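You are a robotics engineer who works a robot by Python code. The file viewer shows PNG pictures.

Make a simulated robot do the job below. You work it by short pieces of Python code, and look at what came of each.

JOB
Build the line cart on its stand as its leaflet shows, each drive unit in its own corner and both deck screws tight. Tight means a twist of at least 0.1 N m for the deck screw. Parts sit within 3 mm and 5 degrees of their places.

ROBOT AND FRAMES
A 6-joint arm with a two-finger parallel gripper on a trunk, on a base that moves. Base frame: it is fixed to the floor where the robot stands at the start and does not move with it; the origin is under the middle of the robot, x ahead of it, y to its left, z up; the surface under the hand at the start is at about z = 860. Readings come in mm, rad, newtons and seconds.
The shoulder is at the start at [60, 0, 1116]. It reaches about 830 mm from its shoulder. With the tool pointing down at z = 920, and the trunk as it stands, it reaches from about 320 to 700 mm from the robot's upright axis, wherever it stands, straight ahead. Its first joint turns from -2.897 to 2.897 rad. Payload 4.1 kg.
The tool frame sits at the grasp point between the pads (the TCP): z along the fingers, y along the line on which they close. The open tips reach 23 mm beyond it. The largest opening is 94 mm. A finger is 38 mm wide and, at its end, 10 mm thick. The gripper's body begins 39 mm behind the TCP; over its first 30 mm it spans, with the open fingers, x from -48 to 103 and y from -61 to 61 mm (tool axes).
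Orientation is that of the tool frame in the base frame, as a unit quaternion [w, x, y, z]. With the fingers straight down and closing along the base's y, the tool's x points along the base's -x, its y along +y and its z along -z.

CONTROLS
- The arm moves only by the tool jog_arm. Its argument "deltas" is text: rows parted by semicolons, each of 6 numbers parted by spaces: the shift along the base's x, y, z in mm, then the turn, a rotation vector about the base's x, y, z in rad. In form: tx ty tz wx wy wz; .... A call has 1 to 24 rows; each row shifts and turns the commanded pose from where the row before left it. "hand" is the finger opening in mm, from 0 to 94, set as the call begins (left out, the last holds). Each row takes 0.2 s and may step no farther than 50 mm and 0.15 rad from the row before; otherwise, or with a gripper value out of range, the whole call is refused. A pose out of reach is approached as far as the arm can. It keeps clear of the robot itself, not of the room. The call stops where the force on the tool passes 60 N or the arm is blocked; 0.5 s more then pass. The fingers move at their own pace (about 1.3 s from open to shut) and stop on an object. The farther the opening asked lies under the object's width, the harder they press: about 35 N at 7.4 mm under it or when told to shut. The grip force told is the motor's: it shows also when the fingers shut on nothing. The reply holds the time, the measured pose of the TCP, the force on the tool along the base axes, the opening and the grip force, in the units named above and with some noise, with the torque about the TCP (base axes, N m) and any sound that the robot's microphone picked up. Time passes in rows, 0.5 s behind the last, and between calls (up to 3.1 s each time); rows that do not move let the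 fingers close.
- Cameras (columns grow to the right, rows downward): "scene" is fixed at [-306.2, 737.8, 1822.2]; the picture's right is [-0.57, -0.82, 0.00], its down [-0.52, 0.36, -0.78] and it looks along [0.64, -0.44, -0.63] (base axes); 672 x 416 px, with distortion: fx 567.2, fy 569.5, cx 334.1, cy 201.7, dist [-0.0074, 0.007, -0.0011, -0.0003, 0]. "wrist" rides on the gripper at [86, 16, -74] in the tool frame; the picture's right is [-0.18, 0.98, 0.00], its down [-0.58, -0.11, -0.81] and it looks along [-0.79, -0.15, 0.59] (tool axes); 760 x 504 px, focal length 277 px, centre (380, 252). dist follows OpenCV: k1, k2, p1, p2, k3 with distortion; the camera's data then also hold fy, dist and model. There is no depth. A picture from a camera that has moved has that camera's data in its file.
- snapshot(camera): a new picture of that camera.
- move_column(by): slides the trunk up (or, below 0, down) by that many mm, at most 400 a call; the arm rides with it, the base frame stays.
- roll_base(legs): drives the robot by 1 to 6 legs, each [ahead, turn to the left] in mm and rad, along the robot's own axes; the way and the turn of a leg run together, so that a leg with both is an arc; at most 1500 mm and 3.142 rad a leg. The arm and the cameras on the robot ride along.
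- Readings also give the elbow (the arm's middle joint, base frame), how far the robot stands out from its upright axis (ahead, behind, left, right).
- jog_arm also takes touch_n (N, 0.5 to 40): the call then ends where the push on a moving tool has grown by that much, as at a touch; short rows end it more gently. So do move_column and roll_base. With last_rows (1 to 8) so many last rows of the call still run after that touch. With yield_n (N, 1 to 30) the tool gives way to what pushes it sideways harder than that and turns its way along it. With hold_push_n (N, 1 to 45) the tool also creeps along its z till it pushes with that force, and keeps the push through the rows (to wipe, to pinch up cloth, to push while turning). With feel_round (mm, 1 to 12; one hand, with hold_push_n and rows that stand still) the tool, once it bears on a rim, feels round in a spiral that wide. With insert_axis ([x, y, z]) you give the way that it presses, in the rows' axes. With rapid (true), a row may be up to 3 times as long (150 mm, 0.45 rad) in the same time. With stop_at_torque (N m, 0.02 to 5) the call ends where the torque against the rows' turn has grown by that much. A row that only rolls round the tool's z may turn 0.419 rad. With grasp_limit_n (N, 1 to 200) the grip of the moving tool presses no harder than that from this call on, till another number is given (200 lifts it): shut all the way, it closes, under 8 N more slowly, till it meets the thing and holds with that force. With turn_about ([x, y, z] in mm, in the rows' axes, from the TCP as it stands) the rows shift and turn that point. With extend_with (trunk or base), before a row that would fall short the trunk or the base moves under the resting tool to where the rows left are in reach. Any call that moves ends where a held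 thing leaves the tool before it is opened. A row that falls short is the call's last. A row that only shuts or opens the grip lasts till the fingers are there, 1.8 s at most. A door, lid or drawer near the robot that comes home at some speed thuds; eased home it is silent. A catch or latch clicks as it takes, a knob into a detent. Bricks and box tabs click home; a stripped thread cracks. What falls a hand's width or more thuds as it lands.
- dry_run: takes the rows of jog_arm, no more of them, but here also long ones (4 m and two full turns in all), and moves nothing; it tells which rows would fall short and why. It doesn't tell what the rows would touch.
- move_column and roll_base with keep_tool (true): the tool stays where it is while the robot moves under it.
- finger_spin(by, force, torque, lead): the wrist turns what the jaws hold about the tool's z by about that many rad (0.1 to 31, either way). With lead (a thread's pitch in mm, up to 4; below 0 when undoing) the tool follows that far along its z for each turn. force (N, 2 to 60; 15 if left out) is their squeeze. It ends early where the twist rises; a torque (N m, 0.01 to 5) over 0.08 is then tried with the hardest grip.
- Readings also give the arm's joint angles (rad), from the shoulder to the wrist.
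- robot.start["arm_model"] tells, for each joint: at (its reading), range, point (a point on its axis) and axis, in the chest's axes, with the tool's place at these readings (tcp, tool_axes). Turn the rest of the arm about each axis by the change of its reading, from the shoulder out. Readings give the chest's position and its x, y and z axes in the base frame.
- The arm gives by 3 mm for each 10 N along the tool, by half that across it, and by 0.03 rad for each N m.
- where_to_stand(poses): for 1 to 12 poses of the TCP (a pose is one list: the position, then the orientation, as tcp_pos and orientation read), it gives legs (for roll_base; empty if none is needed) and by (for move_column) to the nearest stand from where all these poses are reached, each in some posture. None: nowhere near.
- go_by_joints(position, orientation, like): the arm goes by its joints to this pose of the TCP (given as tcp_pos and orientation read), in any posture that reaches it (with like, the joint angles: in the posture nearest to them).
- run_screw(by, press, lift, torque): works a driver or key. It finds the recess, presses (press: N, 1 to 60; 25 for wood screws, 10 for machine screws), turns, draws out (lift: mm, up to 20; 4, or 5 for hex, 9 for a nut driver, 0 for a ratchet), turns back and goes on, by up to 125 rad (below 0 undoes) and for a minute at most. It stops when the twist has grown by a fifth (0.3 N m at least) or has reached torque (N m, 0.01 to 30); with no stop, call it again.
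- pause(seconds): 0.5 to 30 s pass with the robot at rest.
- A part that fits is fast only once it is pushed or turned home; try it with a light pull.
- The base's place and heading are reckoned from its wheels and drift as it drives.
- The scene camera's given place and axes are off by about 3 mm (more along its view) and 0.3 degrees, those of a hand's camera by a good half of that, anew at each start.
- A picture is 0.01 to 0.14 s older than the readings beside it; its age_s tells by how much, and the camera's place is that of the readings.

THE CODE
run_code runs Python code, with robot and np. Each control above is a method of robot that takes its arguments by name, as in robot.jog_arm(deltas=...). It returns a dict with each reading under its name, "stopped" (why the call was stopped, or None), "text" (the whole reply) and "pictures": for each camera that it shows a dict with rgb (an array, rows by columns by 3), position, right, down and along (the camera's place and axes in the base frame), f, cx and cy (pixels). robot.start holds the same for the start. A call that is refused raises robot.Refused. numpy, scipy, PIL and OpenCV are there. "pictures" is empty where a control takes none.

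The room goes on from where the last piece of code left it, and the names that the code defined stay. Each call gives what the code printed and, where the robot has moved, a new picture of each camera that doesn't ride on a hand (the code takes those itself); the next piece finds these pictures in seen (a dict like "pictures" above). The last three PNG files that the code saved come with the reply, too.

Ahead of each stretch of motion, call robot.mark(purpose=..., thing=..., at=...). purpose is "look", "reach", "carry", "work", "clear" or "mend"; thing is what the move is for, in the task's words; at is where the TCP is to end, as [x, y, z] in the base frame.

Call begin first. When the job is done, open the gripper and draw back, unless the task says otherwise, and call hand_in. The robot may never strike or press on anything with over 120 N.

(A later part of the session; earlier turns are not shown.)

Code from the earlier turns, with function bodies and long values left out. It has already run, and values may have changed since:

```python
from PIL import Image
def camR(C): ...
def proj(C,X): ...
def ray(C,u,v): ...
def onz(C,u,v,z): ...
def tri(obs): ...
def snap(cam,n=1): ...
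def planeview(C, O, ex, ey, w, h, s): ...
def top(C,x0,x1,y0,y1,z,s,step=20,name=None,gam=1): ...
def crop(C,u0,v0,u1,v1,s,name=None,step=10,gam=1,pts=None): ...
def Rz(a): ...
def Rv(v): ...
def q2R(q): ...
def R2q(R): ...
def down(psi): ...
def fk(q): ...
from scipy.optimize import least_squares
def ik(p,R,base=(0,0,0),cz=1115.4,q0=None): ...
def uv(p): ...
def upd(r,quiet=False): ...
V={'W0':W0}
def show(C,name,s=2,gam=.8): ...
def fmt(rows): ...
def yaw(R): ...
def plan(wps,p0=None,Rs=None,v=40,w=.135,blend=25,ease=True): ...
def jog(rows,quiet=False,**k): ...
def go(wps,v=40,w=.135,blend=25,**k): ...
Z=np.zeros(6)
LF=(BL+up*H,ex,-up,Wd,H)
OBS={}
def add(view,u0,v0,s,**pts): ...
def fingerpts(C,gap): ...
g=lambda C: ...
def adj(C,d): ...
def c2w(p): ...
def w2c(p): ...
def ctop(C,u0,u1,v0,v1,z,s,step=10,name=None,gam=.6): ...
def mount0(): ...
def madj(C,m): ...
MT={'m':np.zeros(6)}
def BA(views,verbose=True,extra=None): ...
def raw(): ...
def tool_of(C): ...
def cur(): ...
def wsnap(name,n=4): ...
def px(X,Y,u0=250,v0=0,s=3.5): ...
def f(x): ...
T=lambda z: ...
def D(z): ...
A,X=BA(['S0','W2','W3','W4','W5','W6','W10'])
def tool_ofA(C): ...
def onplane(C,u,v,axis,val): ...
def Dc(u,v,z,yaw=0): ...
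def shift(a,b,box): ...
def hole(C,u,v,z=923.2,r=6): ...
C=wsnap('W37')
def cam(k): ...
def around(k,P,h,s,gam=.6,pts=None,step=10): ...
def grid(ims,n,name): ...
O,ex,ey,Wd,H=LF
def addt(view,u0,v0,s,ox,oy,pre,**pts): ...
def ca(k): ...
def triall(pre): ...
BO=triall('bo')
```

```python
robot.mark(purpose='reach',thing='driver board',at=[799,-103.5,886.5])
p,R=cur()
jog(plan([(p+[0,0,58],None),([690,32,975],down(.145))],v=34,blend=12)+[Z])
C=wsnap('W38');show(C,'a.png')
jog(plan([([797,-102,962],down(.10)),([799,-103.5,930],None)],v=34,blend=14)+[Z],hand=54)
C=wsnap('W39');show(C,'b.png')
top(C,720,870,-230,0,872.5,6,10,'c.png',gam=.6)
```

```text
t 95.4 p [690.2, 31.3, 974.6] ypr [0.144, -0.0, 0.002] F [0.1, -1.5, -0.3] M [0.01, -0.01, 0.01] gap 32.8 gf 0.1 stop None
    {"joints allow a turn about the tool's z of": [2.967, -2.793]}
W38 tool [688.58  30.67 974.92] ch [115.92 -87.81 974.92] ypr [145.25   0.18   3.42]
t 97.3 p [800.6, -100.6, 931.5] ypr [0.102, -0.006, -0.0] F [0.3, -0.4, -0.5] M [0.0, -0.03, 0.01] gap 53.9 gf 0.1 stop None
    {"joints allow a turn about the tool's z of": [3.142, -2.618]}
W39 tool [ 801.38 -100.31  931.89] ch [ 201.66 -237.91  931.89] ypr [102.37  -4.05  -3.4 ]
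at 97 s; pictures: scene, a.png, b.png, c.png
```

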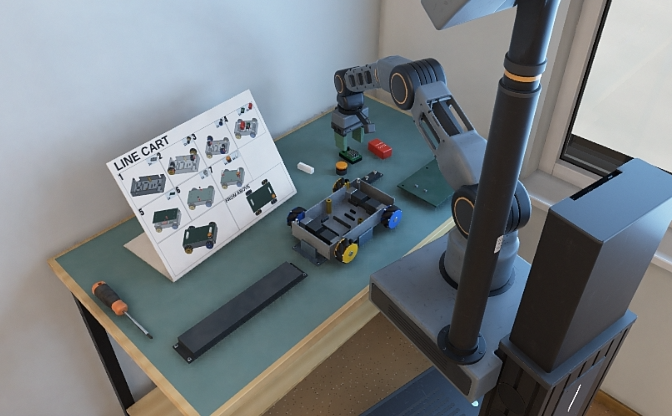

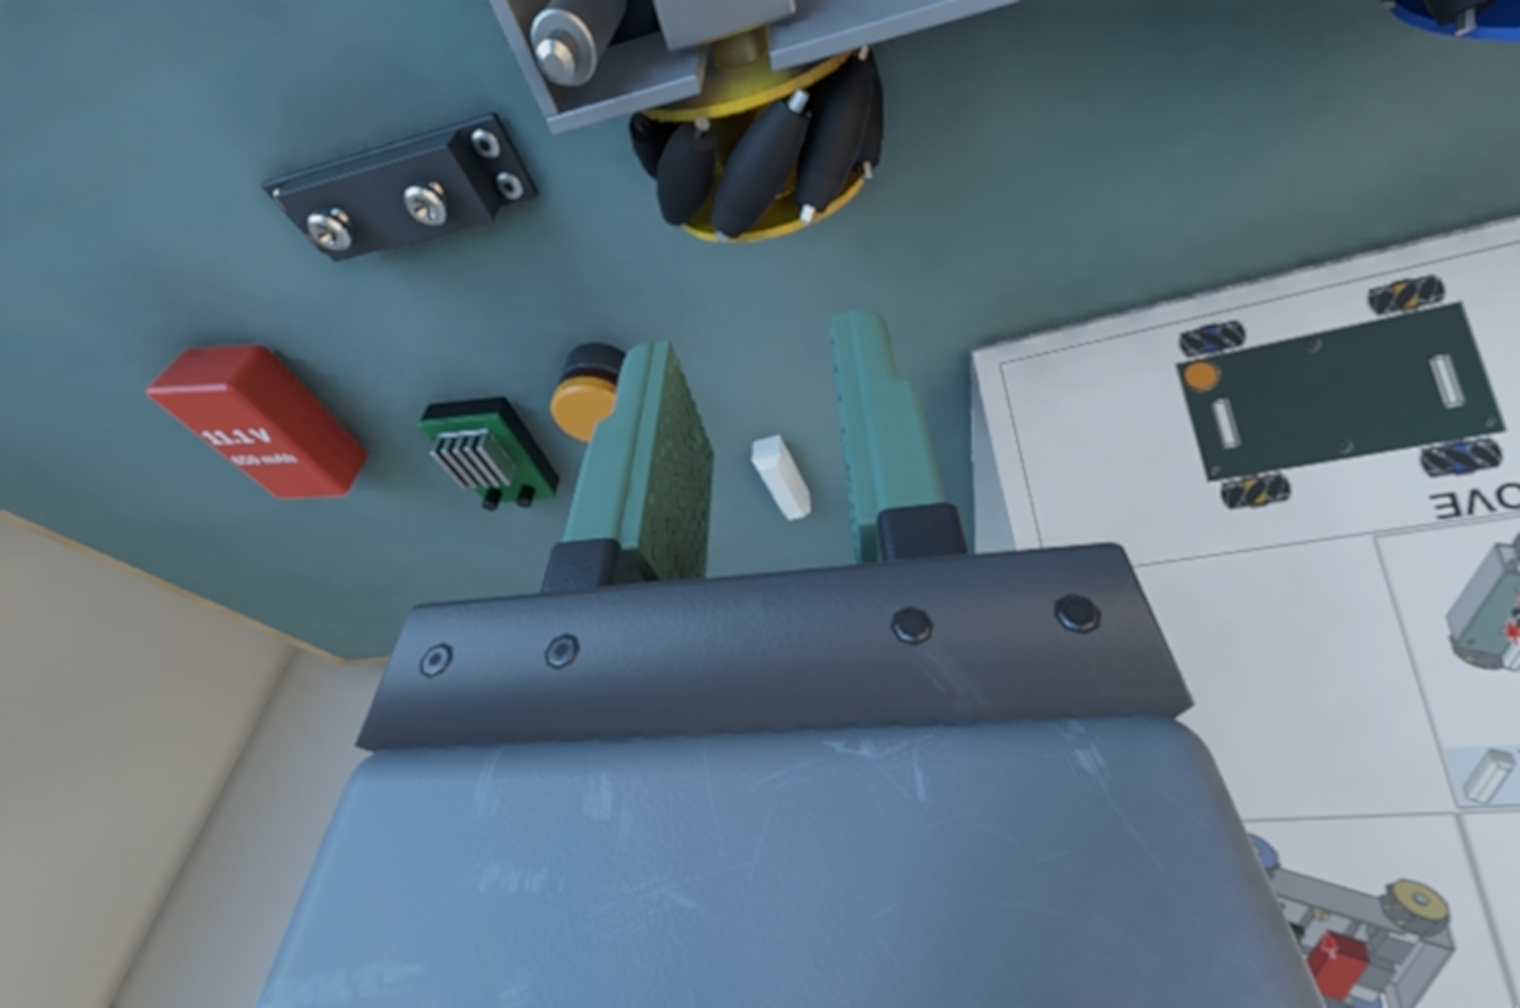

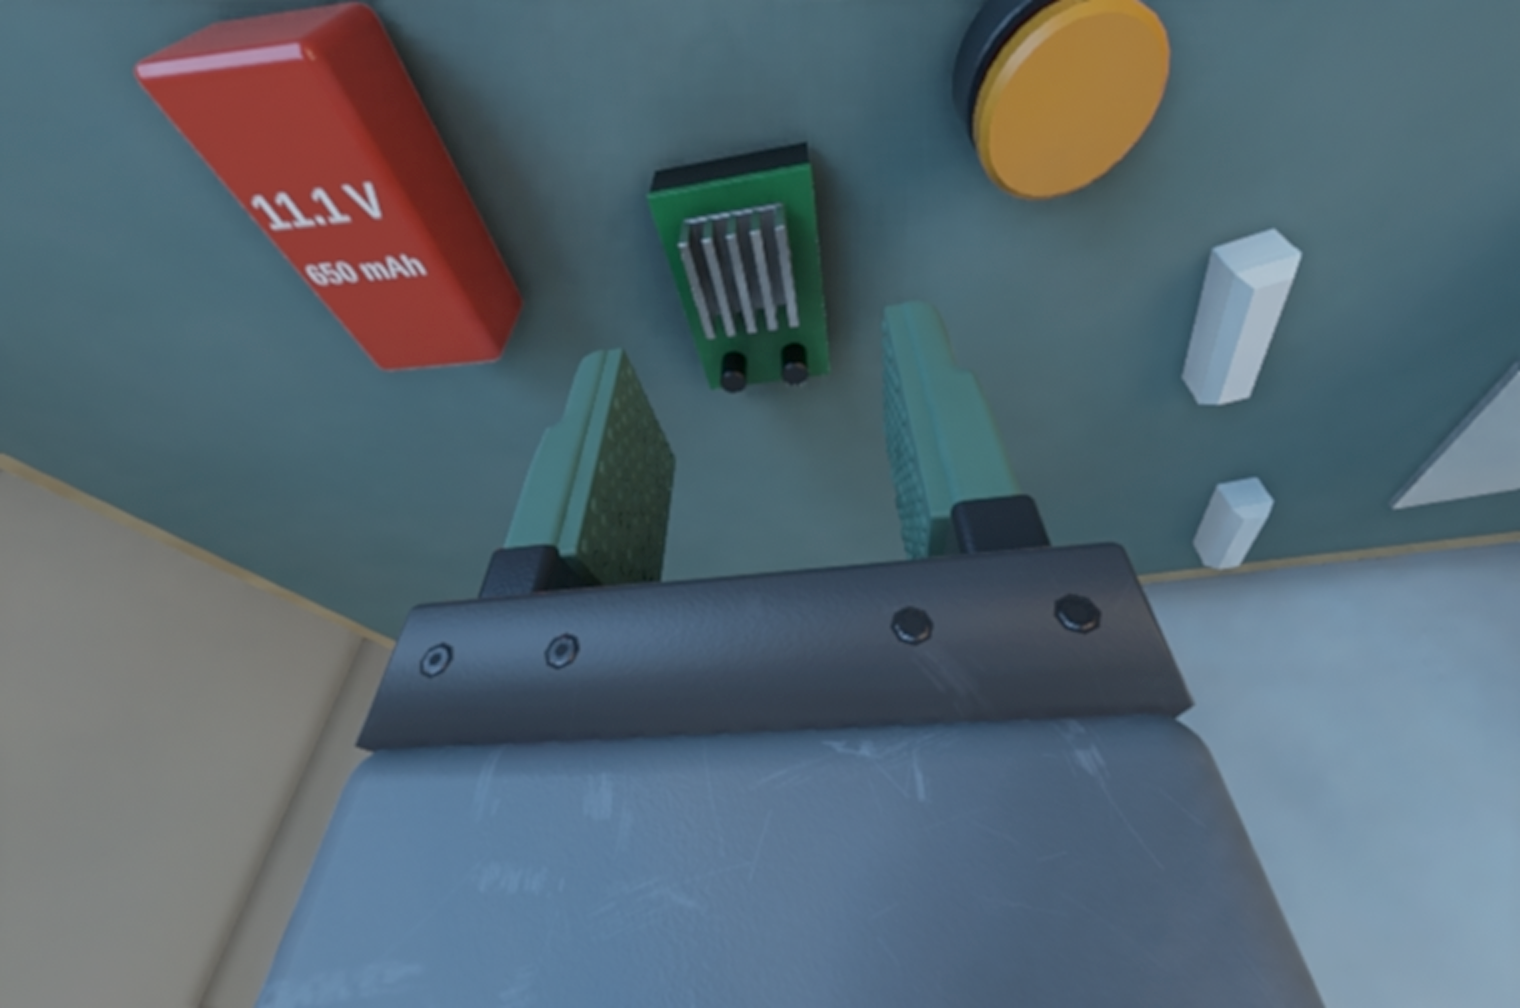

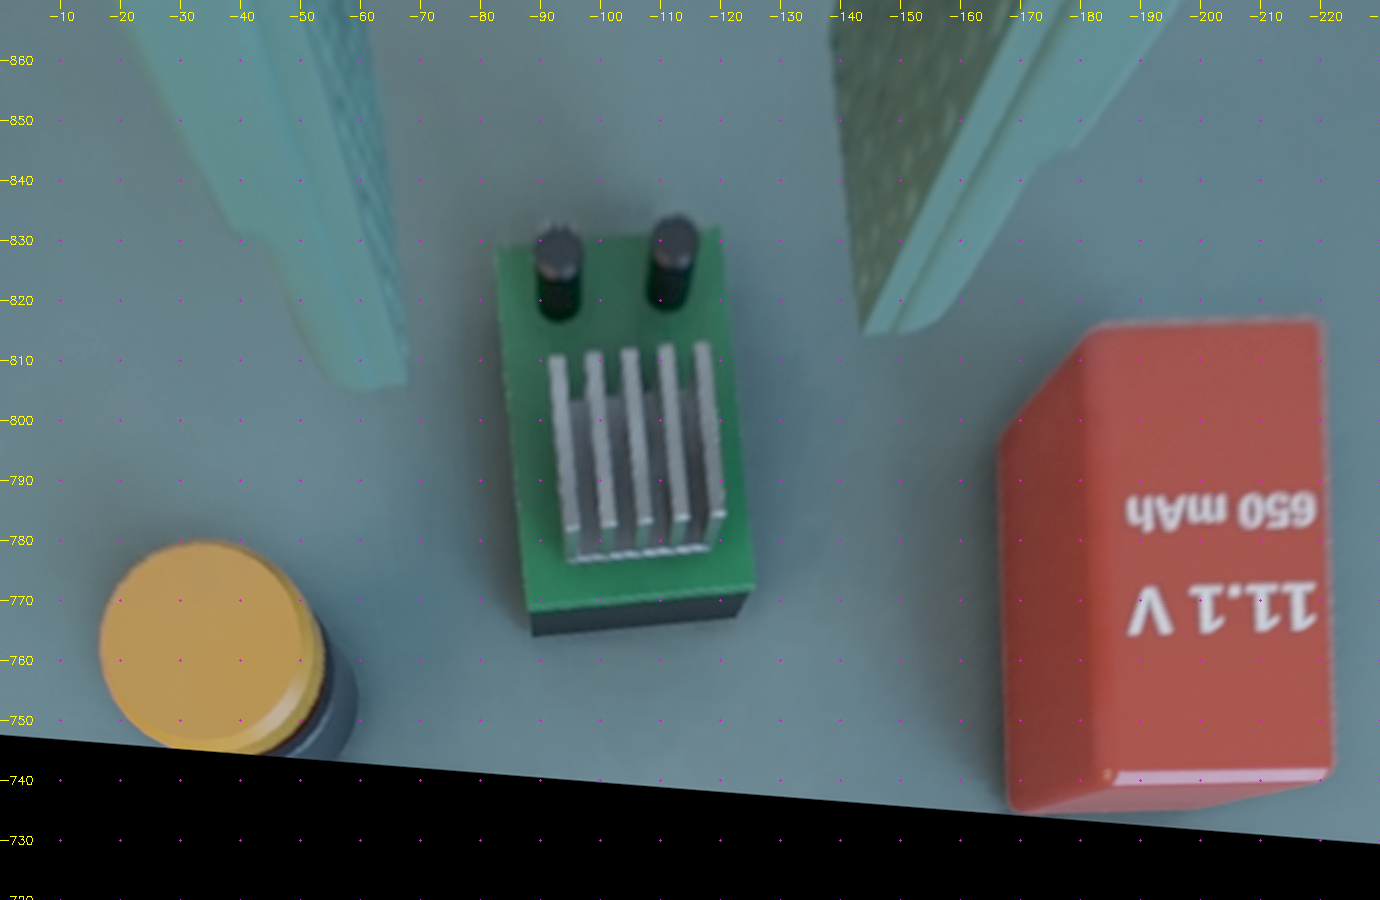

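```python
print(onz(C,1234/2,523/2,869),onz(C,1240/2,320/2,869))
go([([800.3,-103.9,887],down(.093))],v=16)
jog([Z],hand=0)
C=wsnap('W40');show(C,'b.png')
top(C,720,870,-230,0,872.5,6,10,'c.png',gam=.6)
```

```text
[930.16  96.86 869.  ] [821.14  35.43 869.  ]
t 98.4 p [798.8, -106.0, 886.2] ypr [0.092, 0.002, 0.004] F [0.9, -0.4, -0.1] M [0.0, -0.03, 0.01] gap 53.9 gf 0.2 stop None
    {"joints allow a turn about the tool's z of": [3.142, -2.618]}
t 99.6 p [798.8, -105.9, 886.5] ypr [0.092, 0.002, 0.004] F [0.6, 0.5, 0.5] M [0.04, 0.0, 0.0] gap 37.4 gf 35.1 stop None
    {'mean force': [0.02, 0.01, -0.13], "joints allow a turn about the tool's z of": [3.142, -2.618]}
W40 tool [ 799.68 -105.    886.78] ch [ 199.1  -242.19  886.78] ypr [91.25 -0.78  3.99]
at 100 s; pictures: scene, b.png, c.png
```

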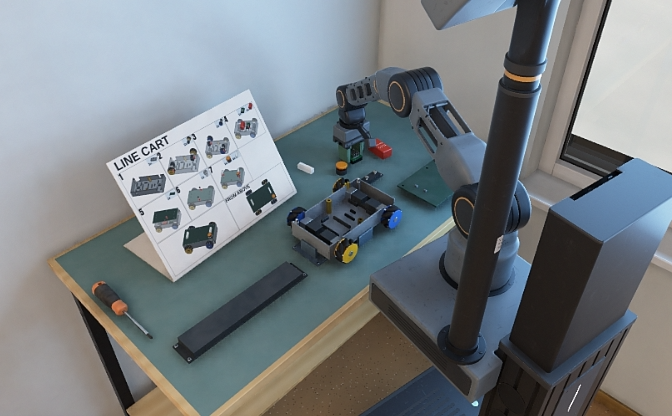

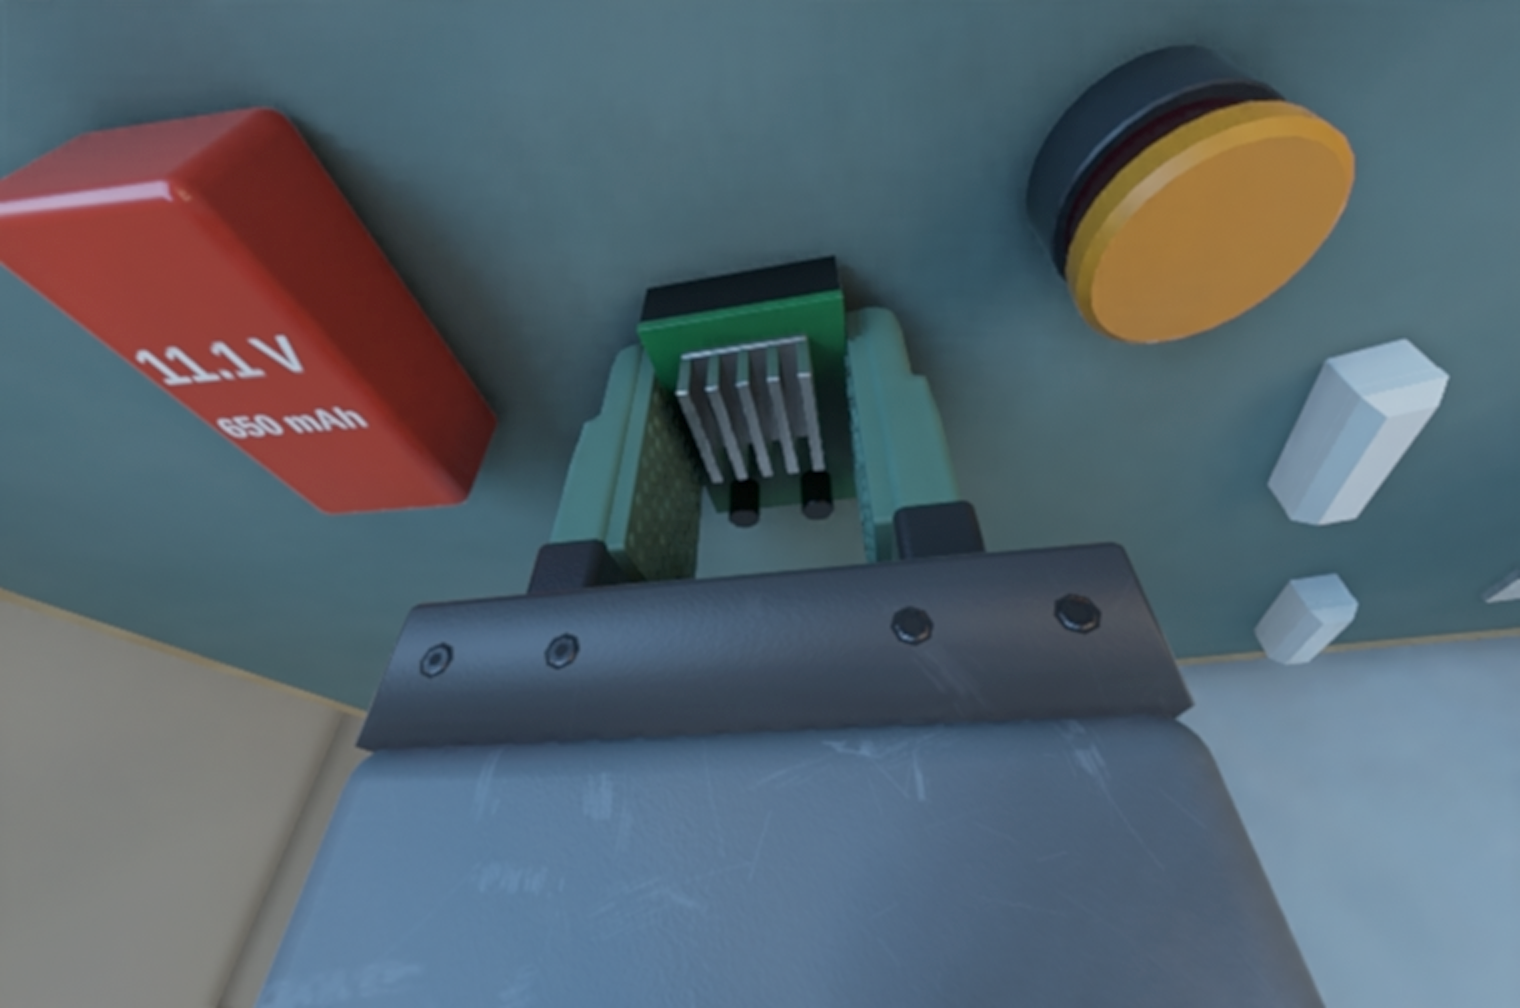

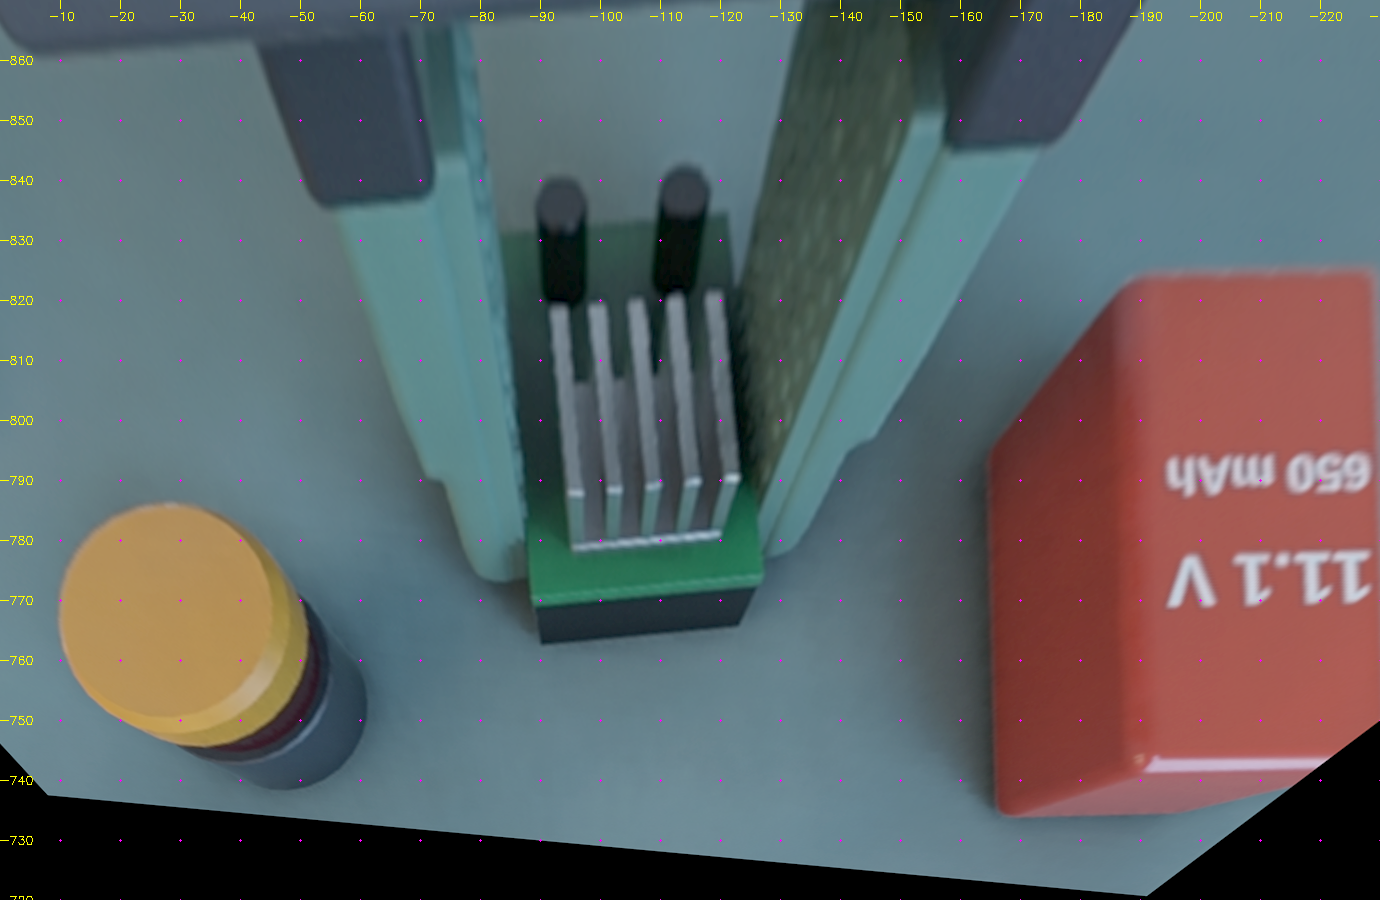

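```python
MC=madj(mount0(),MT['m'])
ob=np.array([(647,289),(835,256),(638,330),(844,296),(718,513)])/2-.5
def f(x):
    xn,L,zt,zb,y0=x
    return (proj(MC,[[xn,y0-19,zb],[xn,y0+19,zb],[xn,y0-19,zt],[xn,y0+19,zt],[xn-L,y0-19,zt]])-ob).ravel()
s=least_squares(f,[28,60,14,26,0]);print(s.x,s.fun,MC['position'])
robot.mark(purpose='carry',thing='driver board',at=c2w([-1.5,-30,910]).round(1).tolist())
p,R=cur()
jog(plan([(p+[-8,3,60],None),(c2w([95,-130,976]),down(.145)),(c2w([-1.5,-29.5,972]),down(.195)),(c2w([-1.5,-29.5,945]),None)],v=32,blend=14)+[Z])
C=wsnap('W41');show(C,'a.png');print(hole(C,53.3,0),hole(C,-53.3,0))
ctop(C,-75,70,-130,120,884.4,6,name='b.png')
```

```text
[28.39 60.48 13.17 26.41 -0.07] [ 0.07 -0.19  0.82  0.09  0.23 -0.36 -0.69  0.28 -0.52  0.22] [ 87.33  15.11 -74.62]
t 102.7 p [564.4, 67.2, 943.5] ypr [0.192, 0.002, -0.002] F [0.4, -1.0, -0.5] M [-0.01, 0.01, -0.03] gap 37.4 gf 34.8 stop None
    {"joints allow a turn about the tool's z of": [2.967, -2.967]}
W41 tool [563.69  68.44 944.64] ch [  0.55 -26.9  944.64] ypr [190.62   2.08  -4.19]
[55.78  3.67  6.73] [-52.84   1.42   5.85]
at 103 s; pictures: scene, a.png, b.png
```

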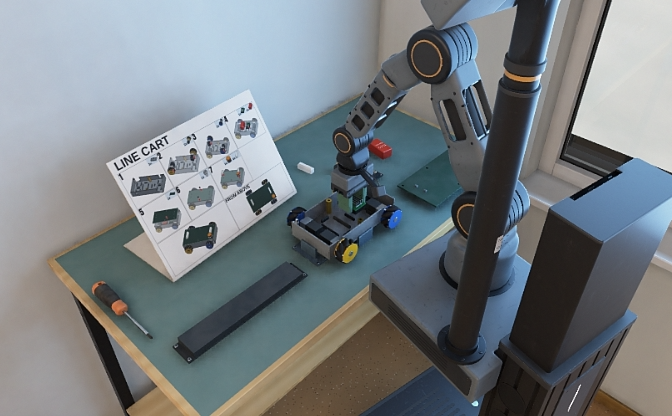

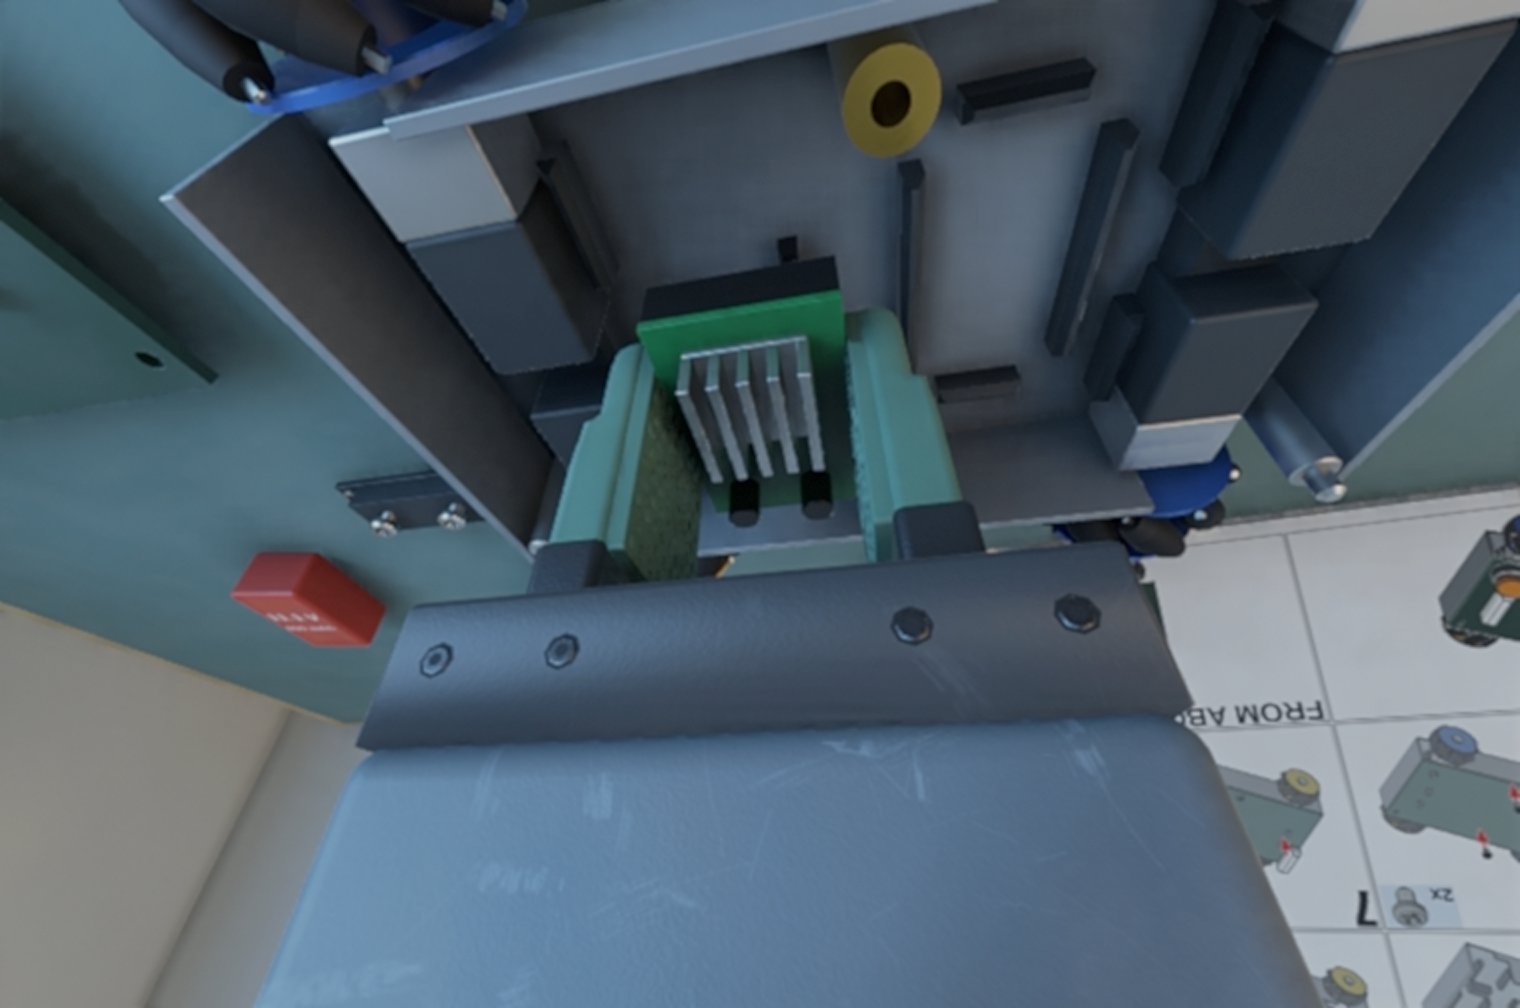

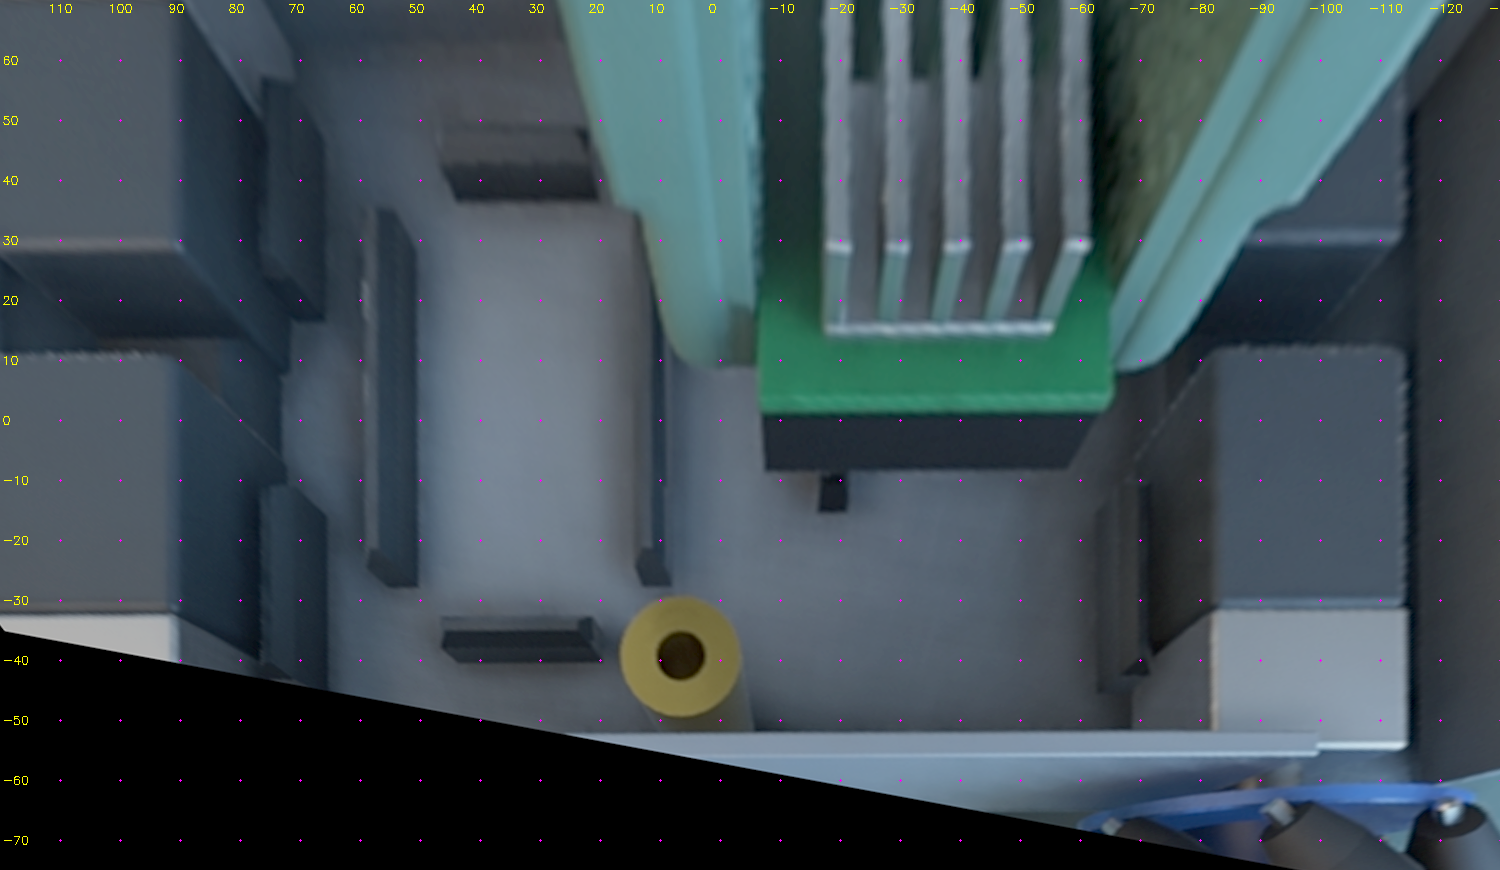

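```python
jog([Dc(-.8,-1.2,-10,.003),Dc(-.7,-1.1,-11,.002),Z])
C=wsnap('W42');print(hole(C,-53.3,0))
ctop(C,-75,70,-130,120,884.4,6,name='b.png')
```

```text
t 103.7 p [561.0, 63.1, 923.2] ypr [0.198, 0.0, -0.004] F [-0.4, -0.4, -0.4] M [-0.02, 0.01, -0.01] gap 37.4 gf 35.1 stop None
    {"joints allow a turn about the tool's z of": [2.967, -2.967]}
W42 tool [561.05  62.66 923.17] ch [ -3.15 -32.07 923.17] ypr [199.79   3.62  -2.7 ]
[-54.33  -0.2    5.81]
at 104 s; pictures: scene, b.png
```

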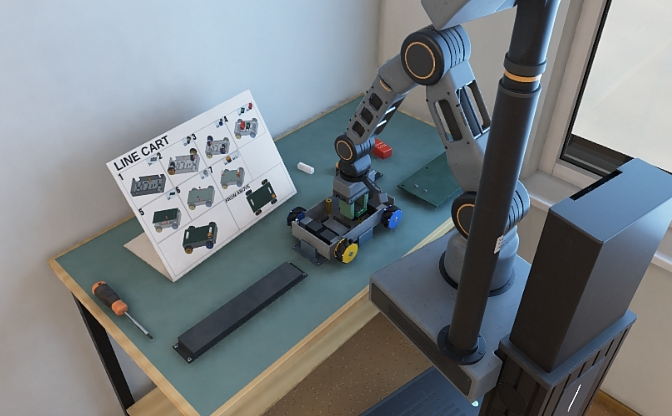

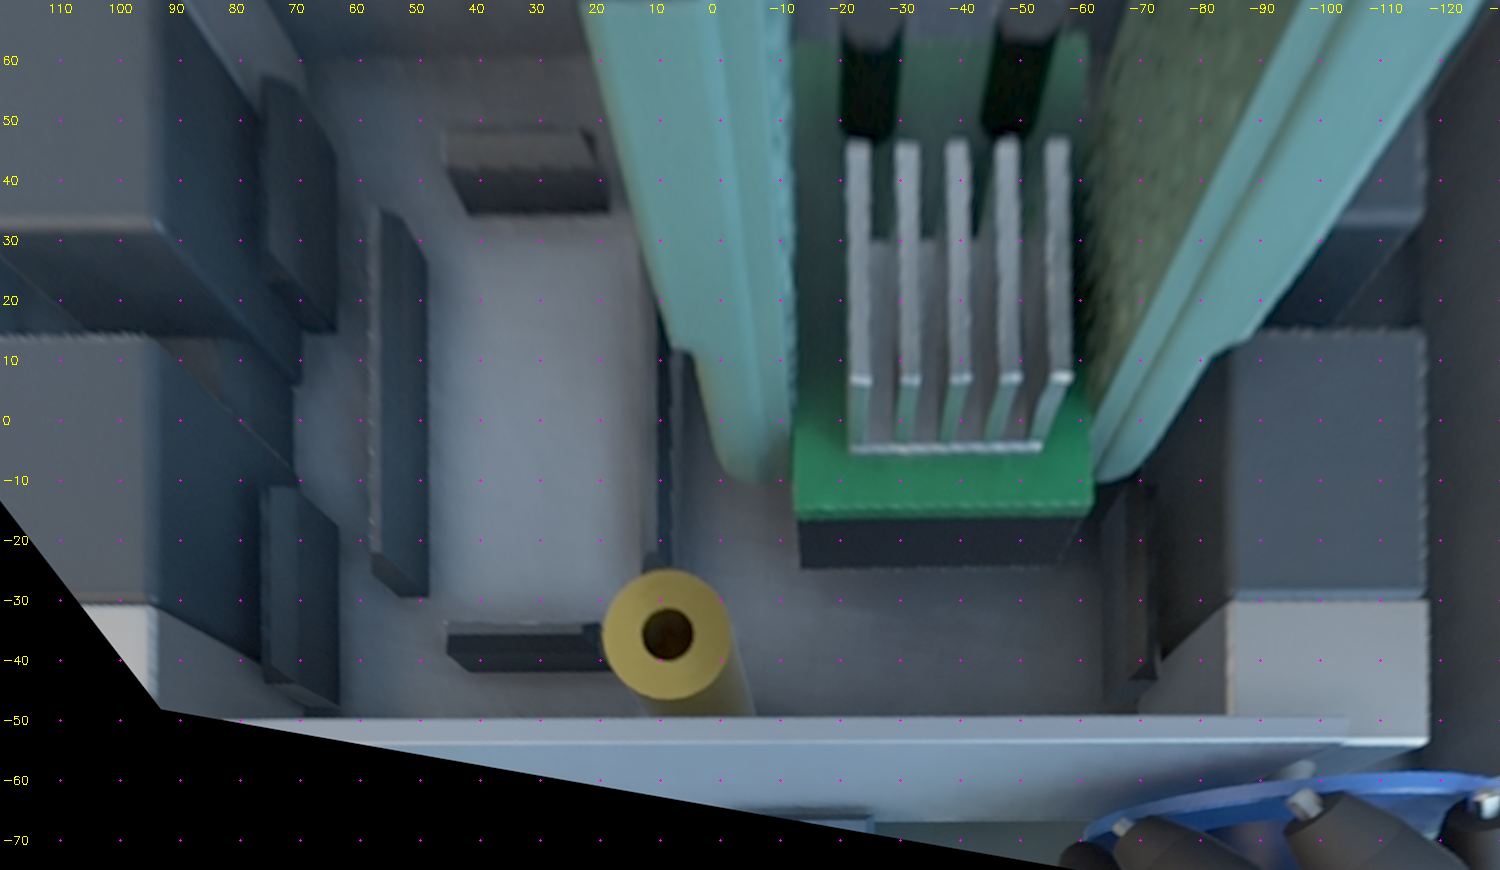

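```python
r=jog([Dc(.4,1.0,-2)]+[D(-2)]*6,touch_n=5)
C=wsnap('W43');print(hole(C,-53.3,0))
ctop(C,-75,70,-130,120,884.4,6,name='b.png')
```

```text
t 105.2 p [560.2, 66.2, 918.7] ypr [0.198, 0.0, -0.002] F [0.2, -0.2, -0.2] M [0.0, -0.02, 0.0] gap 37.4 gf 35.1 stop stopped in row 5: the force on the tool changed by as much as was asked; the commanded pose now lies on the row's line, as far along as the tool got
    {"joints allow a turn about the tool's z of": [2.967, -2.967], 'stopped in row 5': "the force on the tool changed by as much as was asked; the commanded pose now lies on the row's line, as far along as the tool got"}
STOPPED stopped in row 5: the force on the tool changed by as much as was asked; the commanded pose now lies on the row's line, as far along as the tool got
W43 tool [561.57  66.53 918.07] ch [ -1.9  -28.37 918.07] ypr [197.65   1.12  -0.89]
[-52.23   1.35   5.87]
at 105 s; pictures: scene, b.png
```

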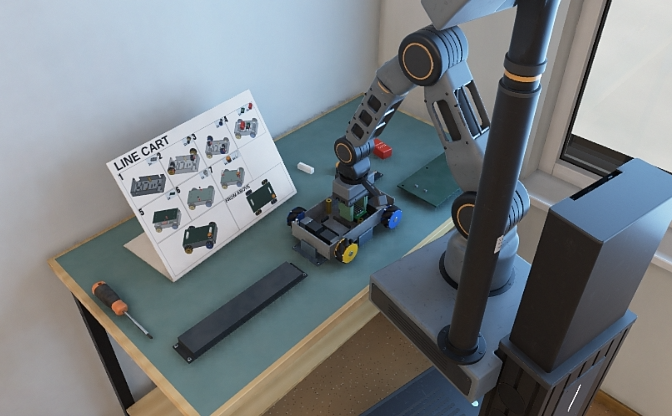

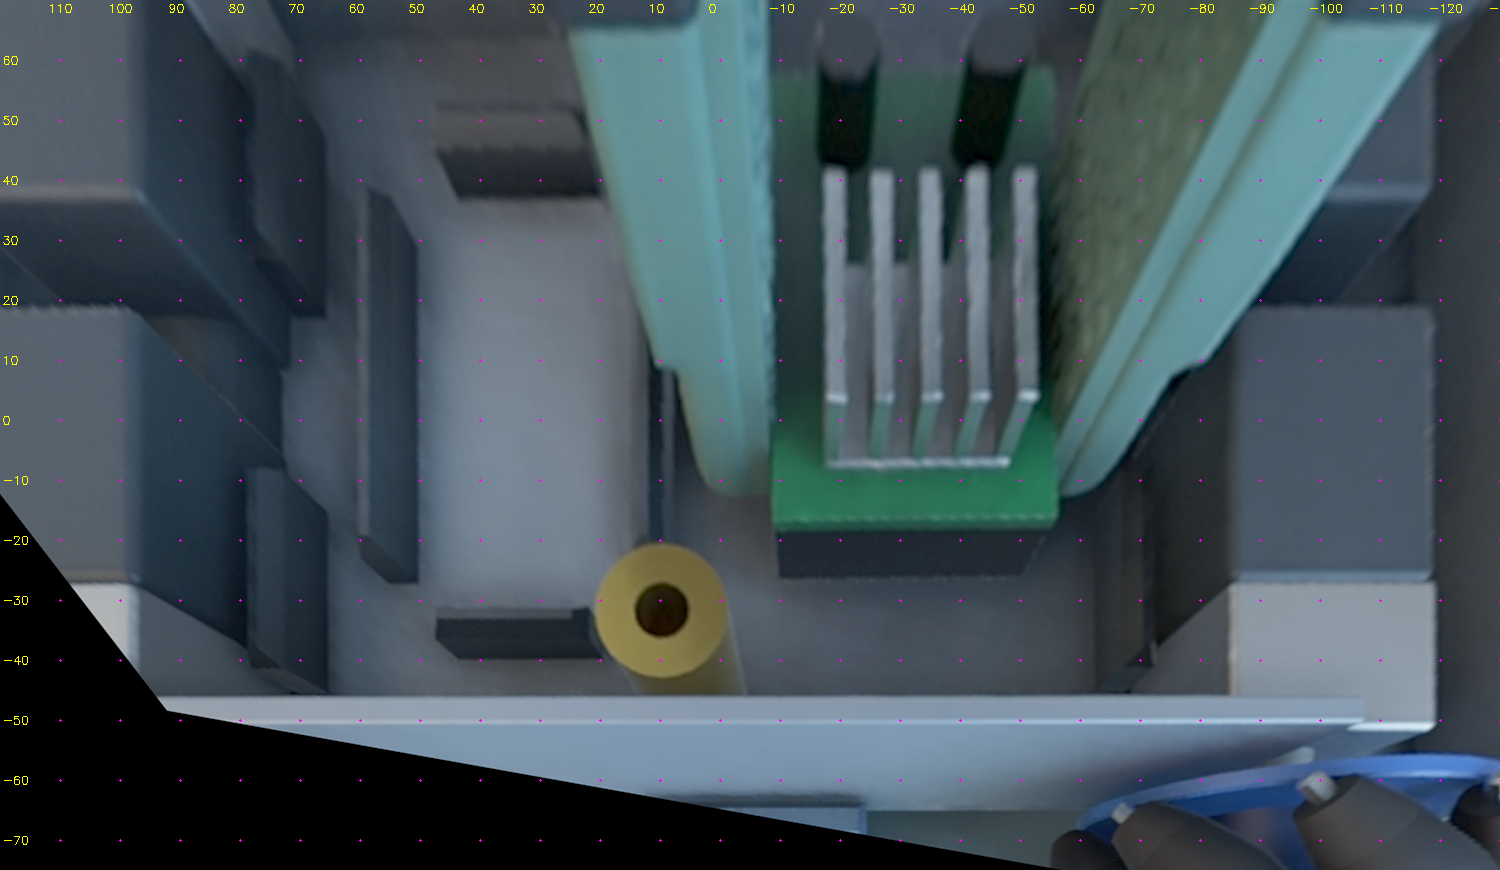

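```python
a=ctop(cam('W24'),-25,60,-55,15,884.4,10,step=5);b=ctop(cam('W37'),-25,60,-55,15,884.4,10,step=5)
Image.fromarray(np.hstack([a,b])).save('a.png')
print(hole(cam('W24'),53.3,0),hole(cam('W37'),53.3,0),w2c(cam('W24')['position']),w2c(cam('W37')['position']))
a=ctop(cam('W24'),-25,60,-55,15,892,10,step=5,gam=.4);b=ctop(cam('W37'),-25,60,-55,15,892,10,step=5,gam=.4)
Image.fromarray(np.hstack([a,b])).save('b.png')
```

```text
[52.34  1.43  5.27] [53.88  0.44  4.98] [-60.07 -64.96 995.3 ] [-60.51  97.81 997.49]
at 105 s; pictures: a.png, b.png
```

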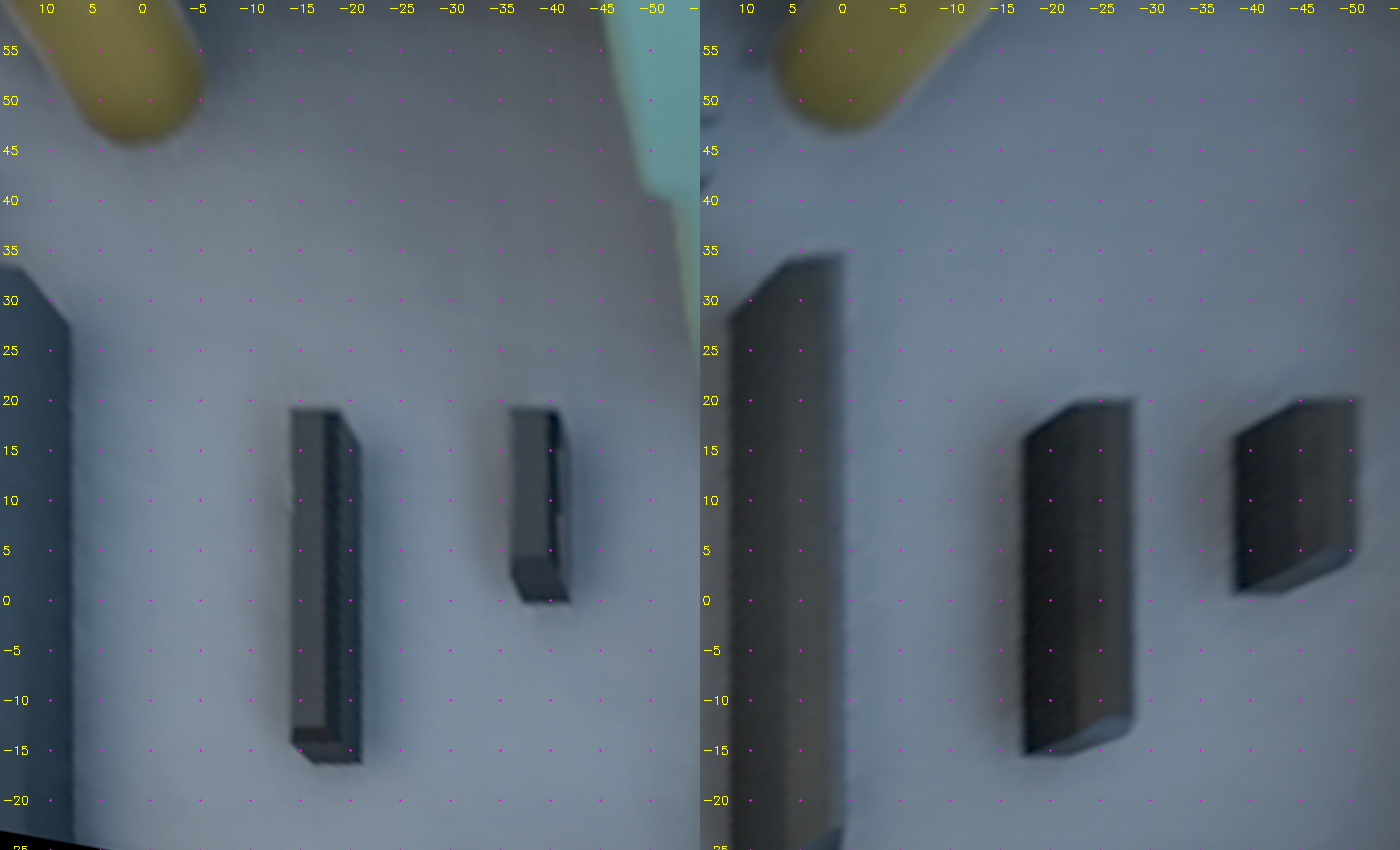

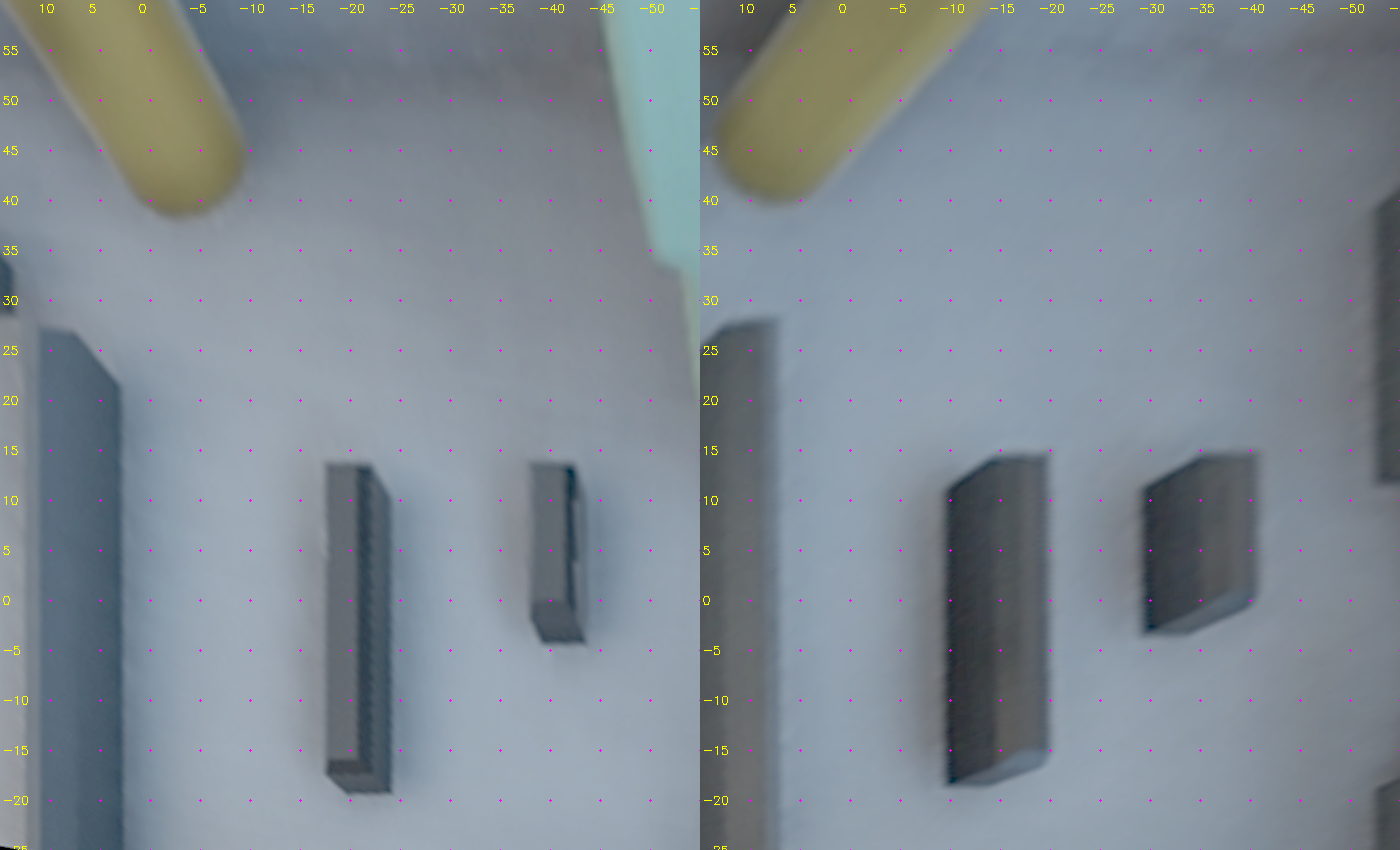

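```python
robot.mark(purpose='work',thing='driver board',at=c2w([-1.8,-30.6,911]).round(1).tolist())
r=jog([Dc(1.0,-.6,0),Z])
C=wsnap('W44');h=hole(C,-53.3,0);print(h, w2c(tool_of(V['W44'])[0])[:2]-(h[:2]-[-53.3,0])+[1.85,0])
r=jog([Z]*3,hold_push_n=18,feel_round=3);print(r['text'])
C=wsnap('W45');h=hole(C,-53.3,0);print(h, w2c(tool_of(V['W45'])[0])[:2]-(h[:2]-[-53.3,0])+[1.85,0]);show(C,'a.png')
ctop(C,-75,70,-130,120,884.4,6,name='b.png')
```

```text
t 105.6 p [562.8, 63.8, 917.0] ypr [0.198, 0.002, -0.002] F [-0.7, 0.7, -0.4] M [-0.01, 0.03, -0.02] gap 37.4 gf 35.2 stop None
    {"joints allow a turn about the tool's z of": [2.967, -2.967]}
W44 tool [562.32  64.08 918.44] ch [ -1.64 -30.91 918.44] ypr [198.39   3.57  -1.84]
[-52.93   0.11   5.96] [ -0.16 -31.02]
t 108.7 p [561.5, 65.4, 911.4] ypr [0.196, 0.002, 0.004] F [-3.1, -0.6, 1.2] M [0.02, -0.05, -0.01] gap 37.4 gf 34.9 stop stopped in row 3: it sank and bears again, or is held from two sides; the commanded pose is now the measured one
    {'mean force': [-1.22, 2.26, 6.39], "joints allow a turn about the tool's z of": [2.967, -2.967], 'the tool went since the first touch': [-0.1, 0.1, -1.0], 'heard': 'snap', 'stopped in row 3': 'it sank and bears again, or is held from two sides; the commanded pose is now the measured one'}
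STOPPED stopped in row 3: it sank and bears again, or is held from two sides; the commanded pose is now the measured one
t: 108.7
tcp_pos: [561.5, 65.4, 911.4]
orientation: [-0.001, -0.098, 0.995, 0.002]
contact_force: [-3.1, -0.6, 1.2]
mean force: [-1.22, 2.26, 6.39]
moment: [0.02, -0.05, -0.01]
finger_gap: 37.4
gripper_force: 34.9
joint angles: [-0.185, 0.482, 0.0, 2.21, 0.012, 0.452, -0.024]
elbow: [387.1, 31.7, 1374.5]
joints allow a turn about the tool's z of: [2.967, -2.967]
the tool went since the first touch: [-0.1, 0.1, -1.0]
trunk travel left (down, up): [-546.0, 44.0]
robot x, y, heading: [149.7, 0.8, -0.003]
stands out: [460.0, 255.0, 276.0, 268.0]
chest position: [152.3, 0.3, 1116.0]
chest axes: [[1.0, -0.002, 0.0003], [0.002, 1.0, 0.0], [-0.0003, 0.0, 1.0]]
heard: snap
stopped in row 3: it sank and bears again, or is held from two sides; the commanded pose is now the measured one
W45 tool [562.97  65.09 911.83] ch [ -0.81 -30.05 911.83] ypr [195.5    1.07   5.35]
[-51.92   0.14   6.03] [ -0.34 -30.18]
at 109 s; pictures: scene, a.png, b.png
```

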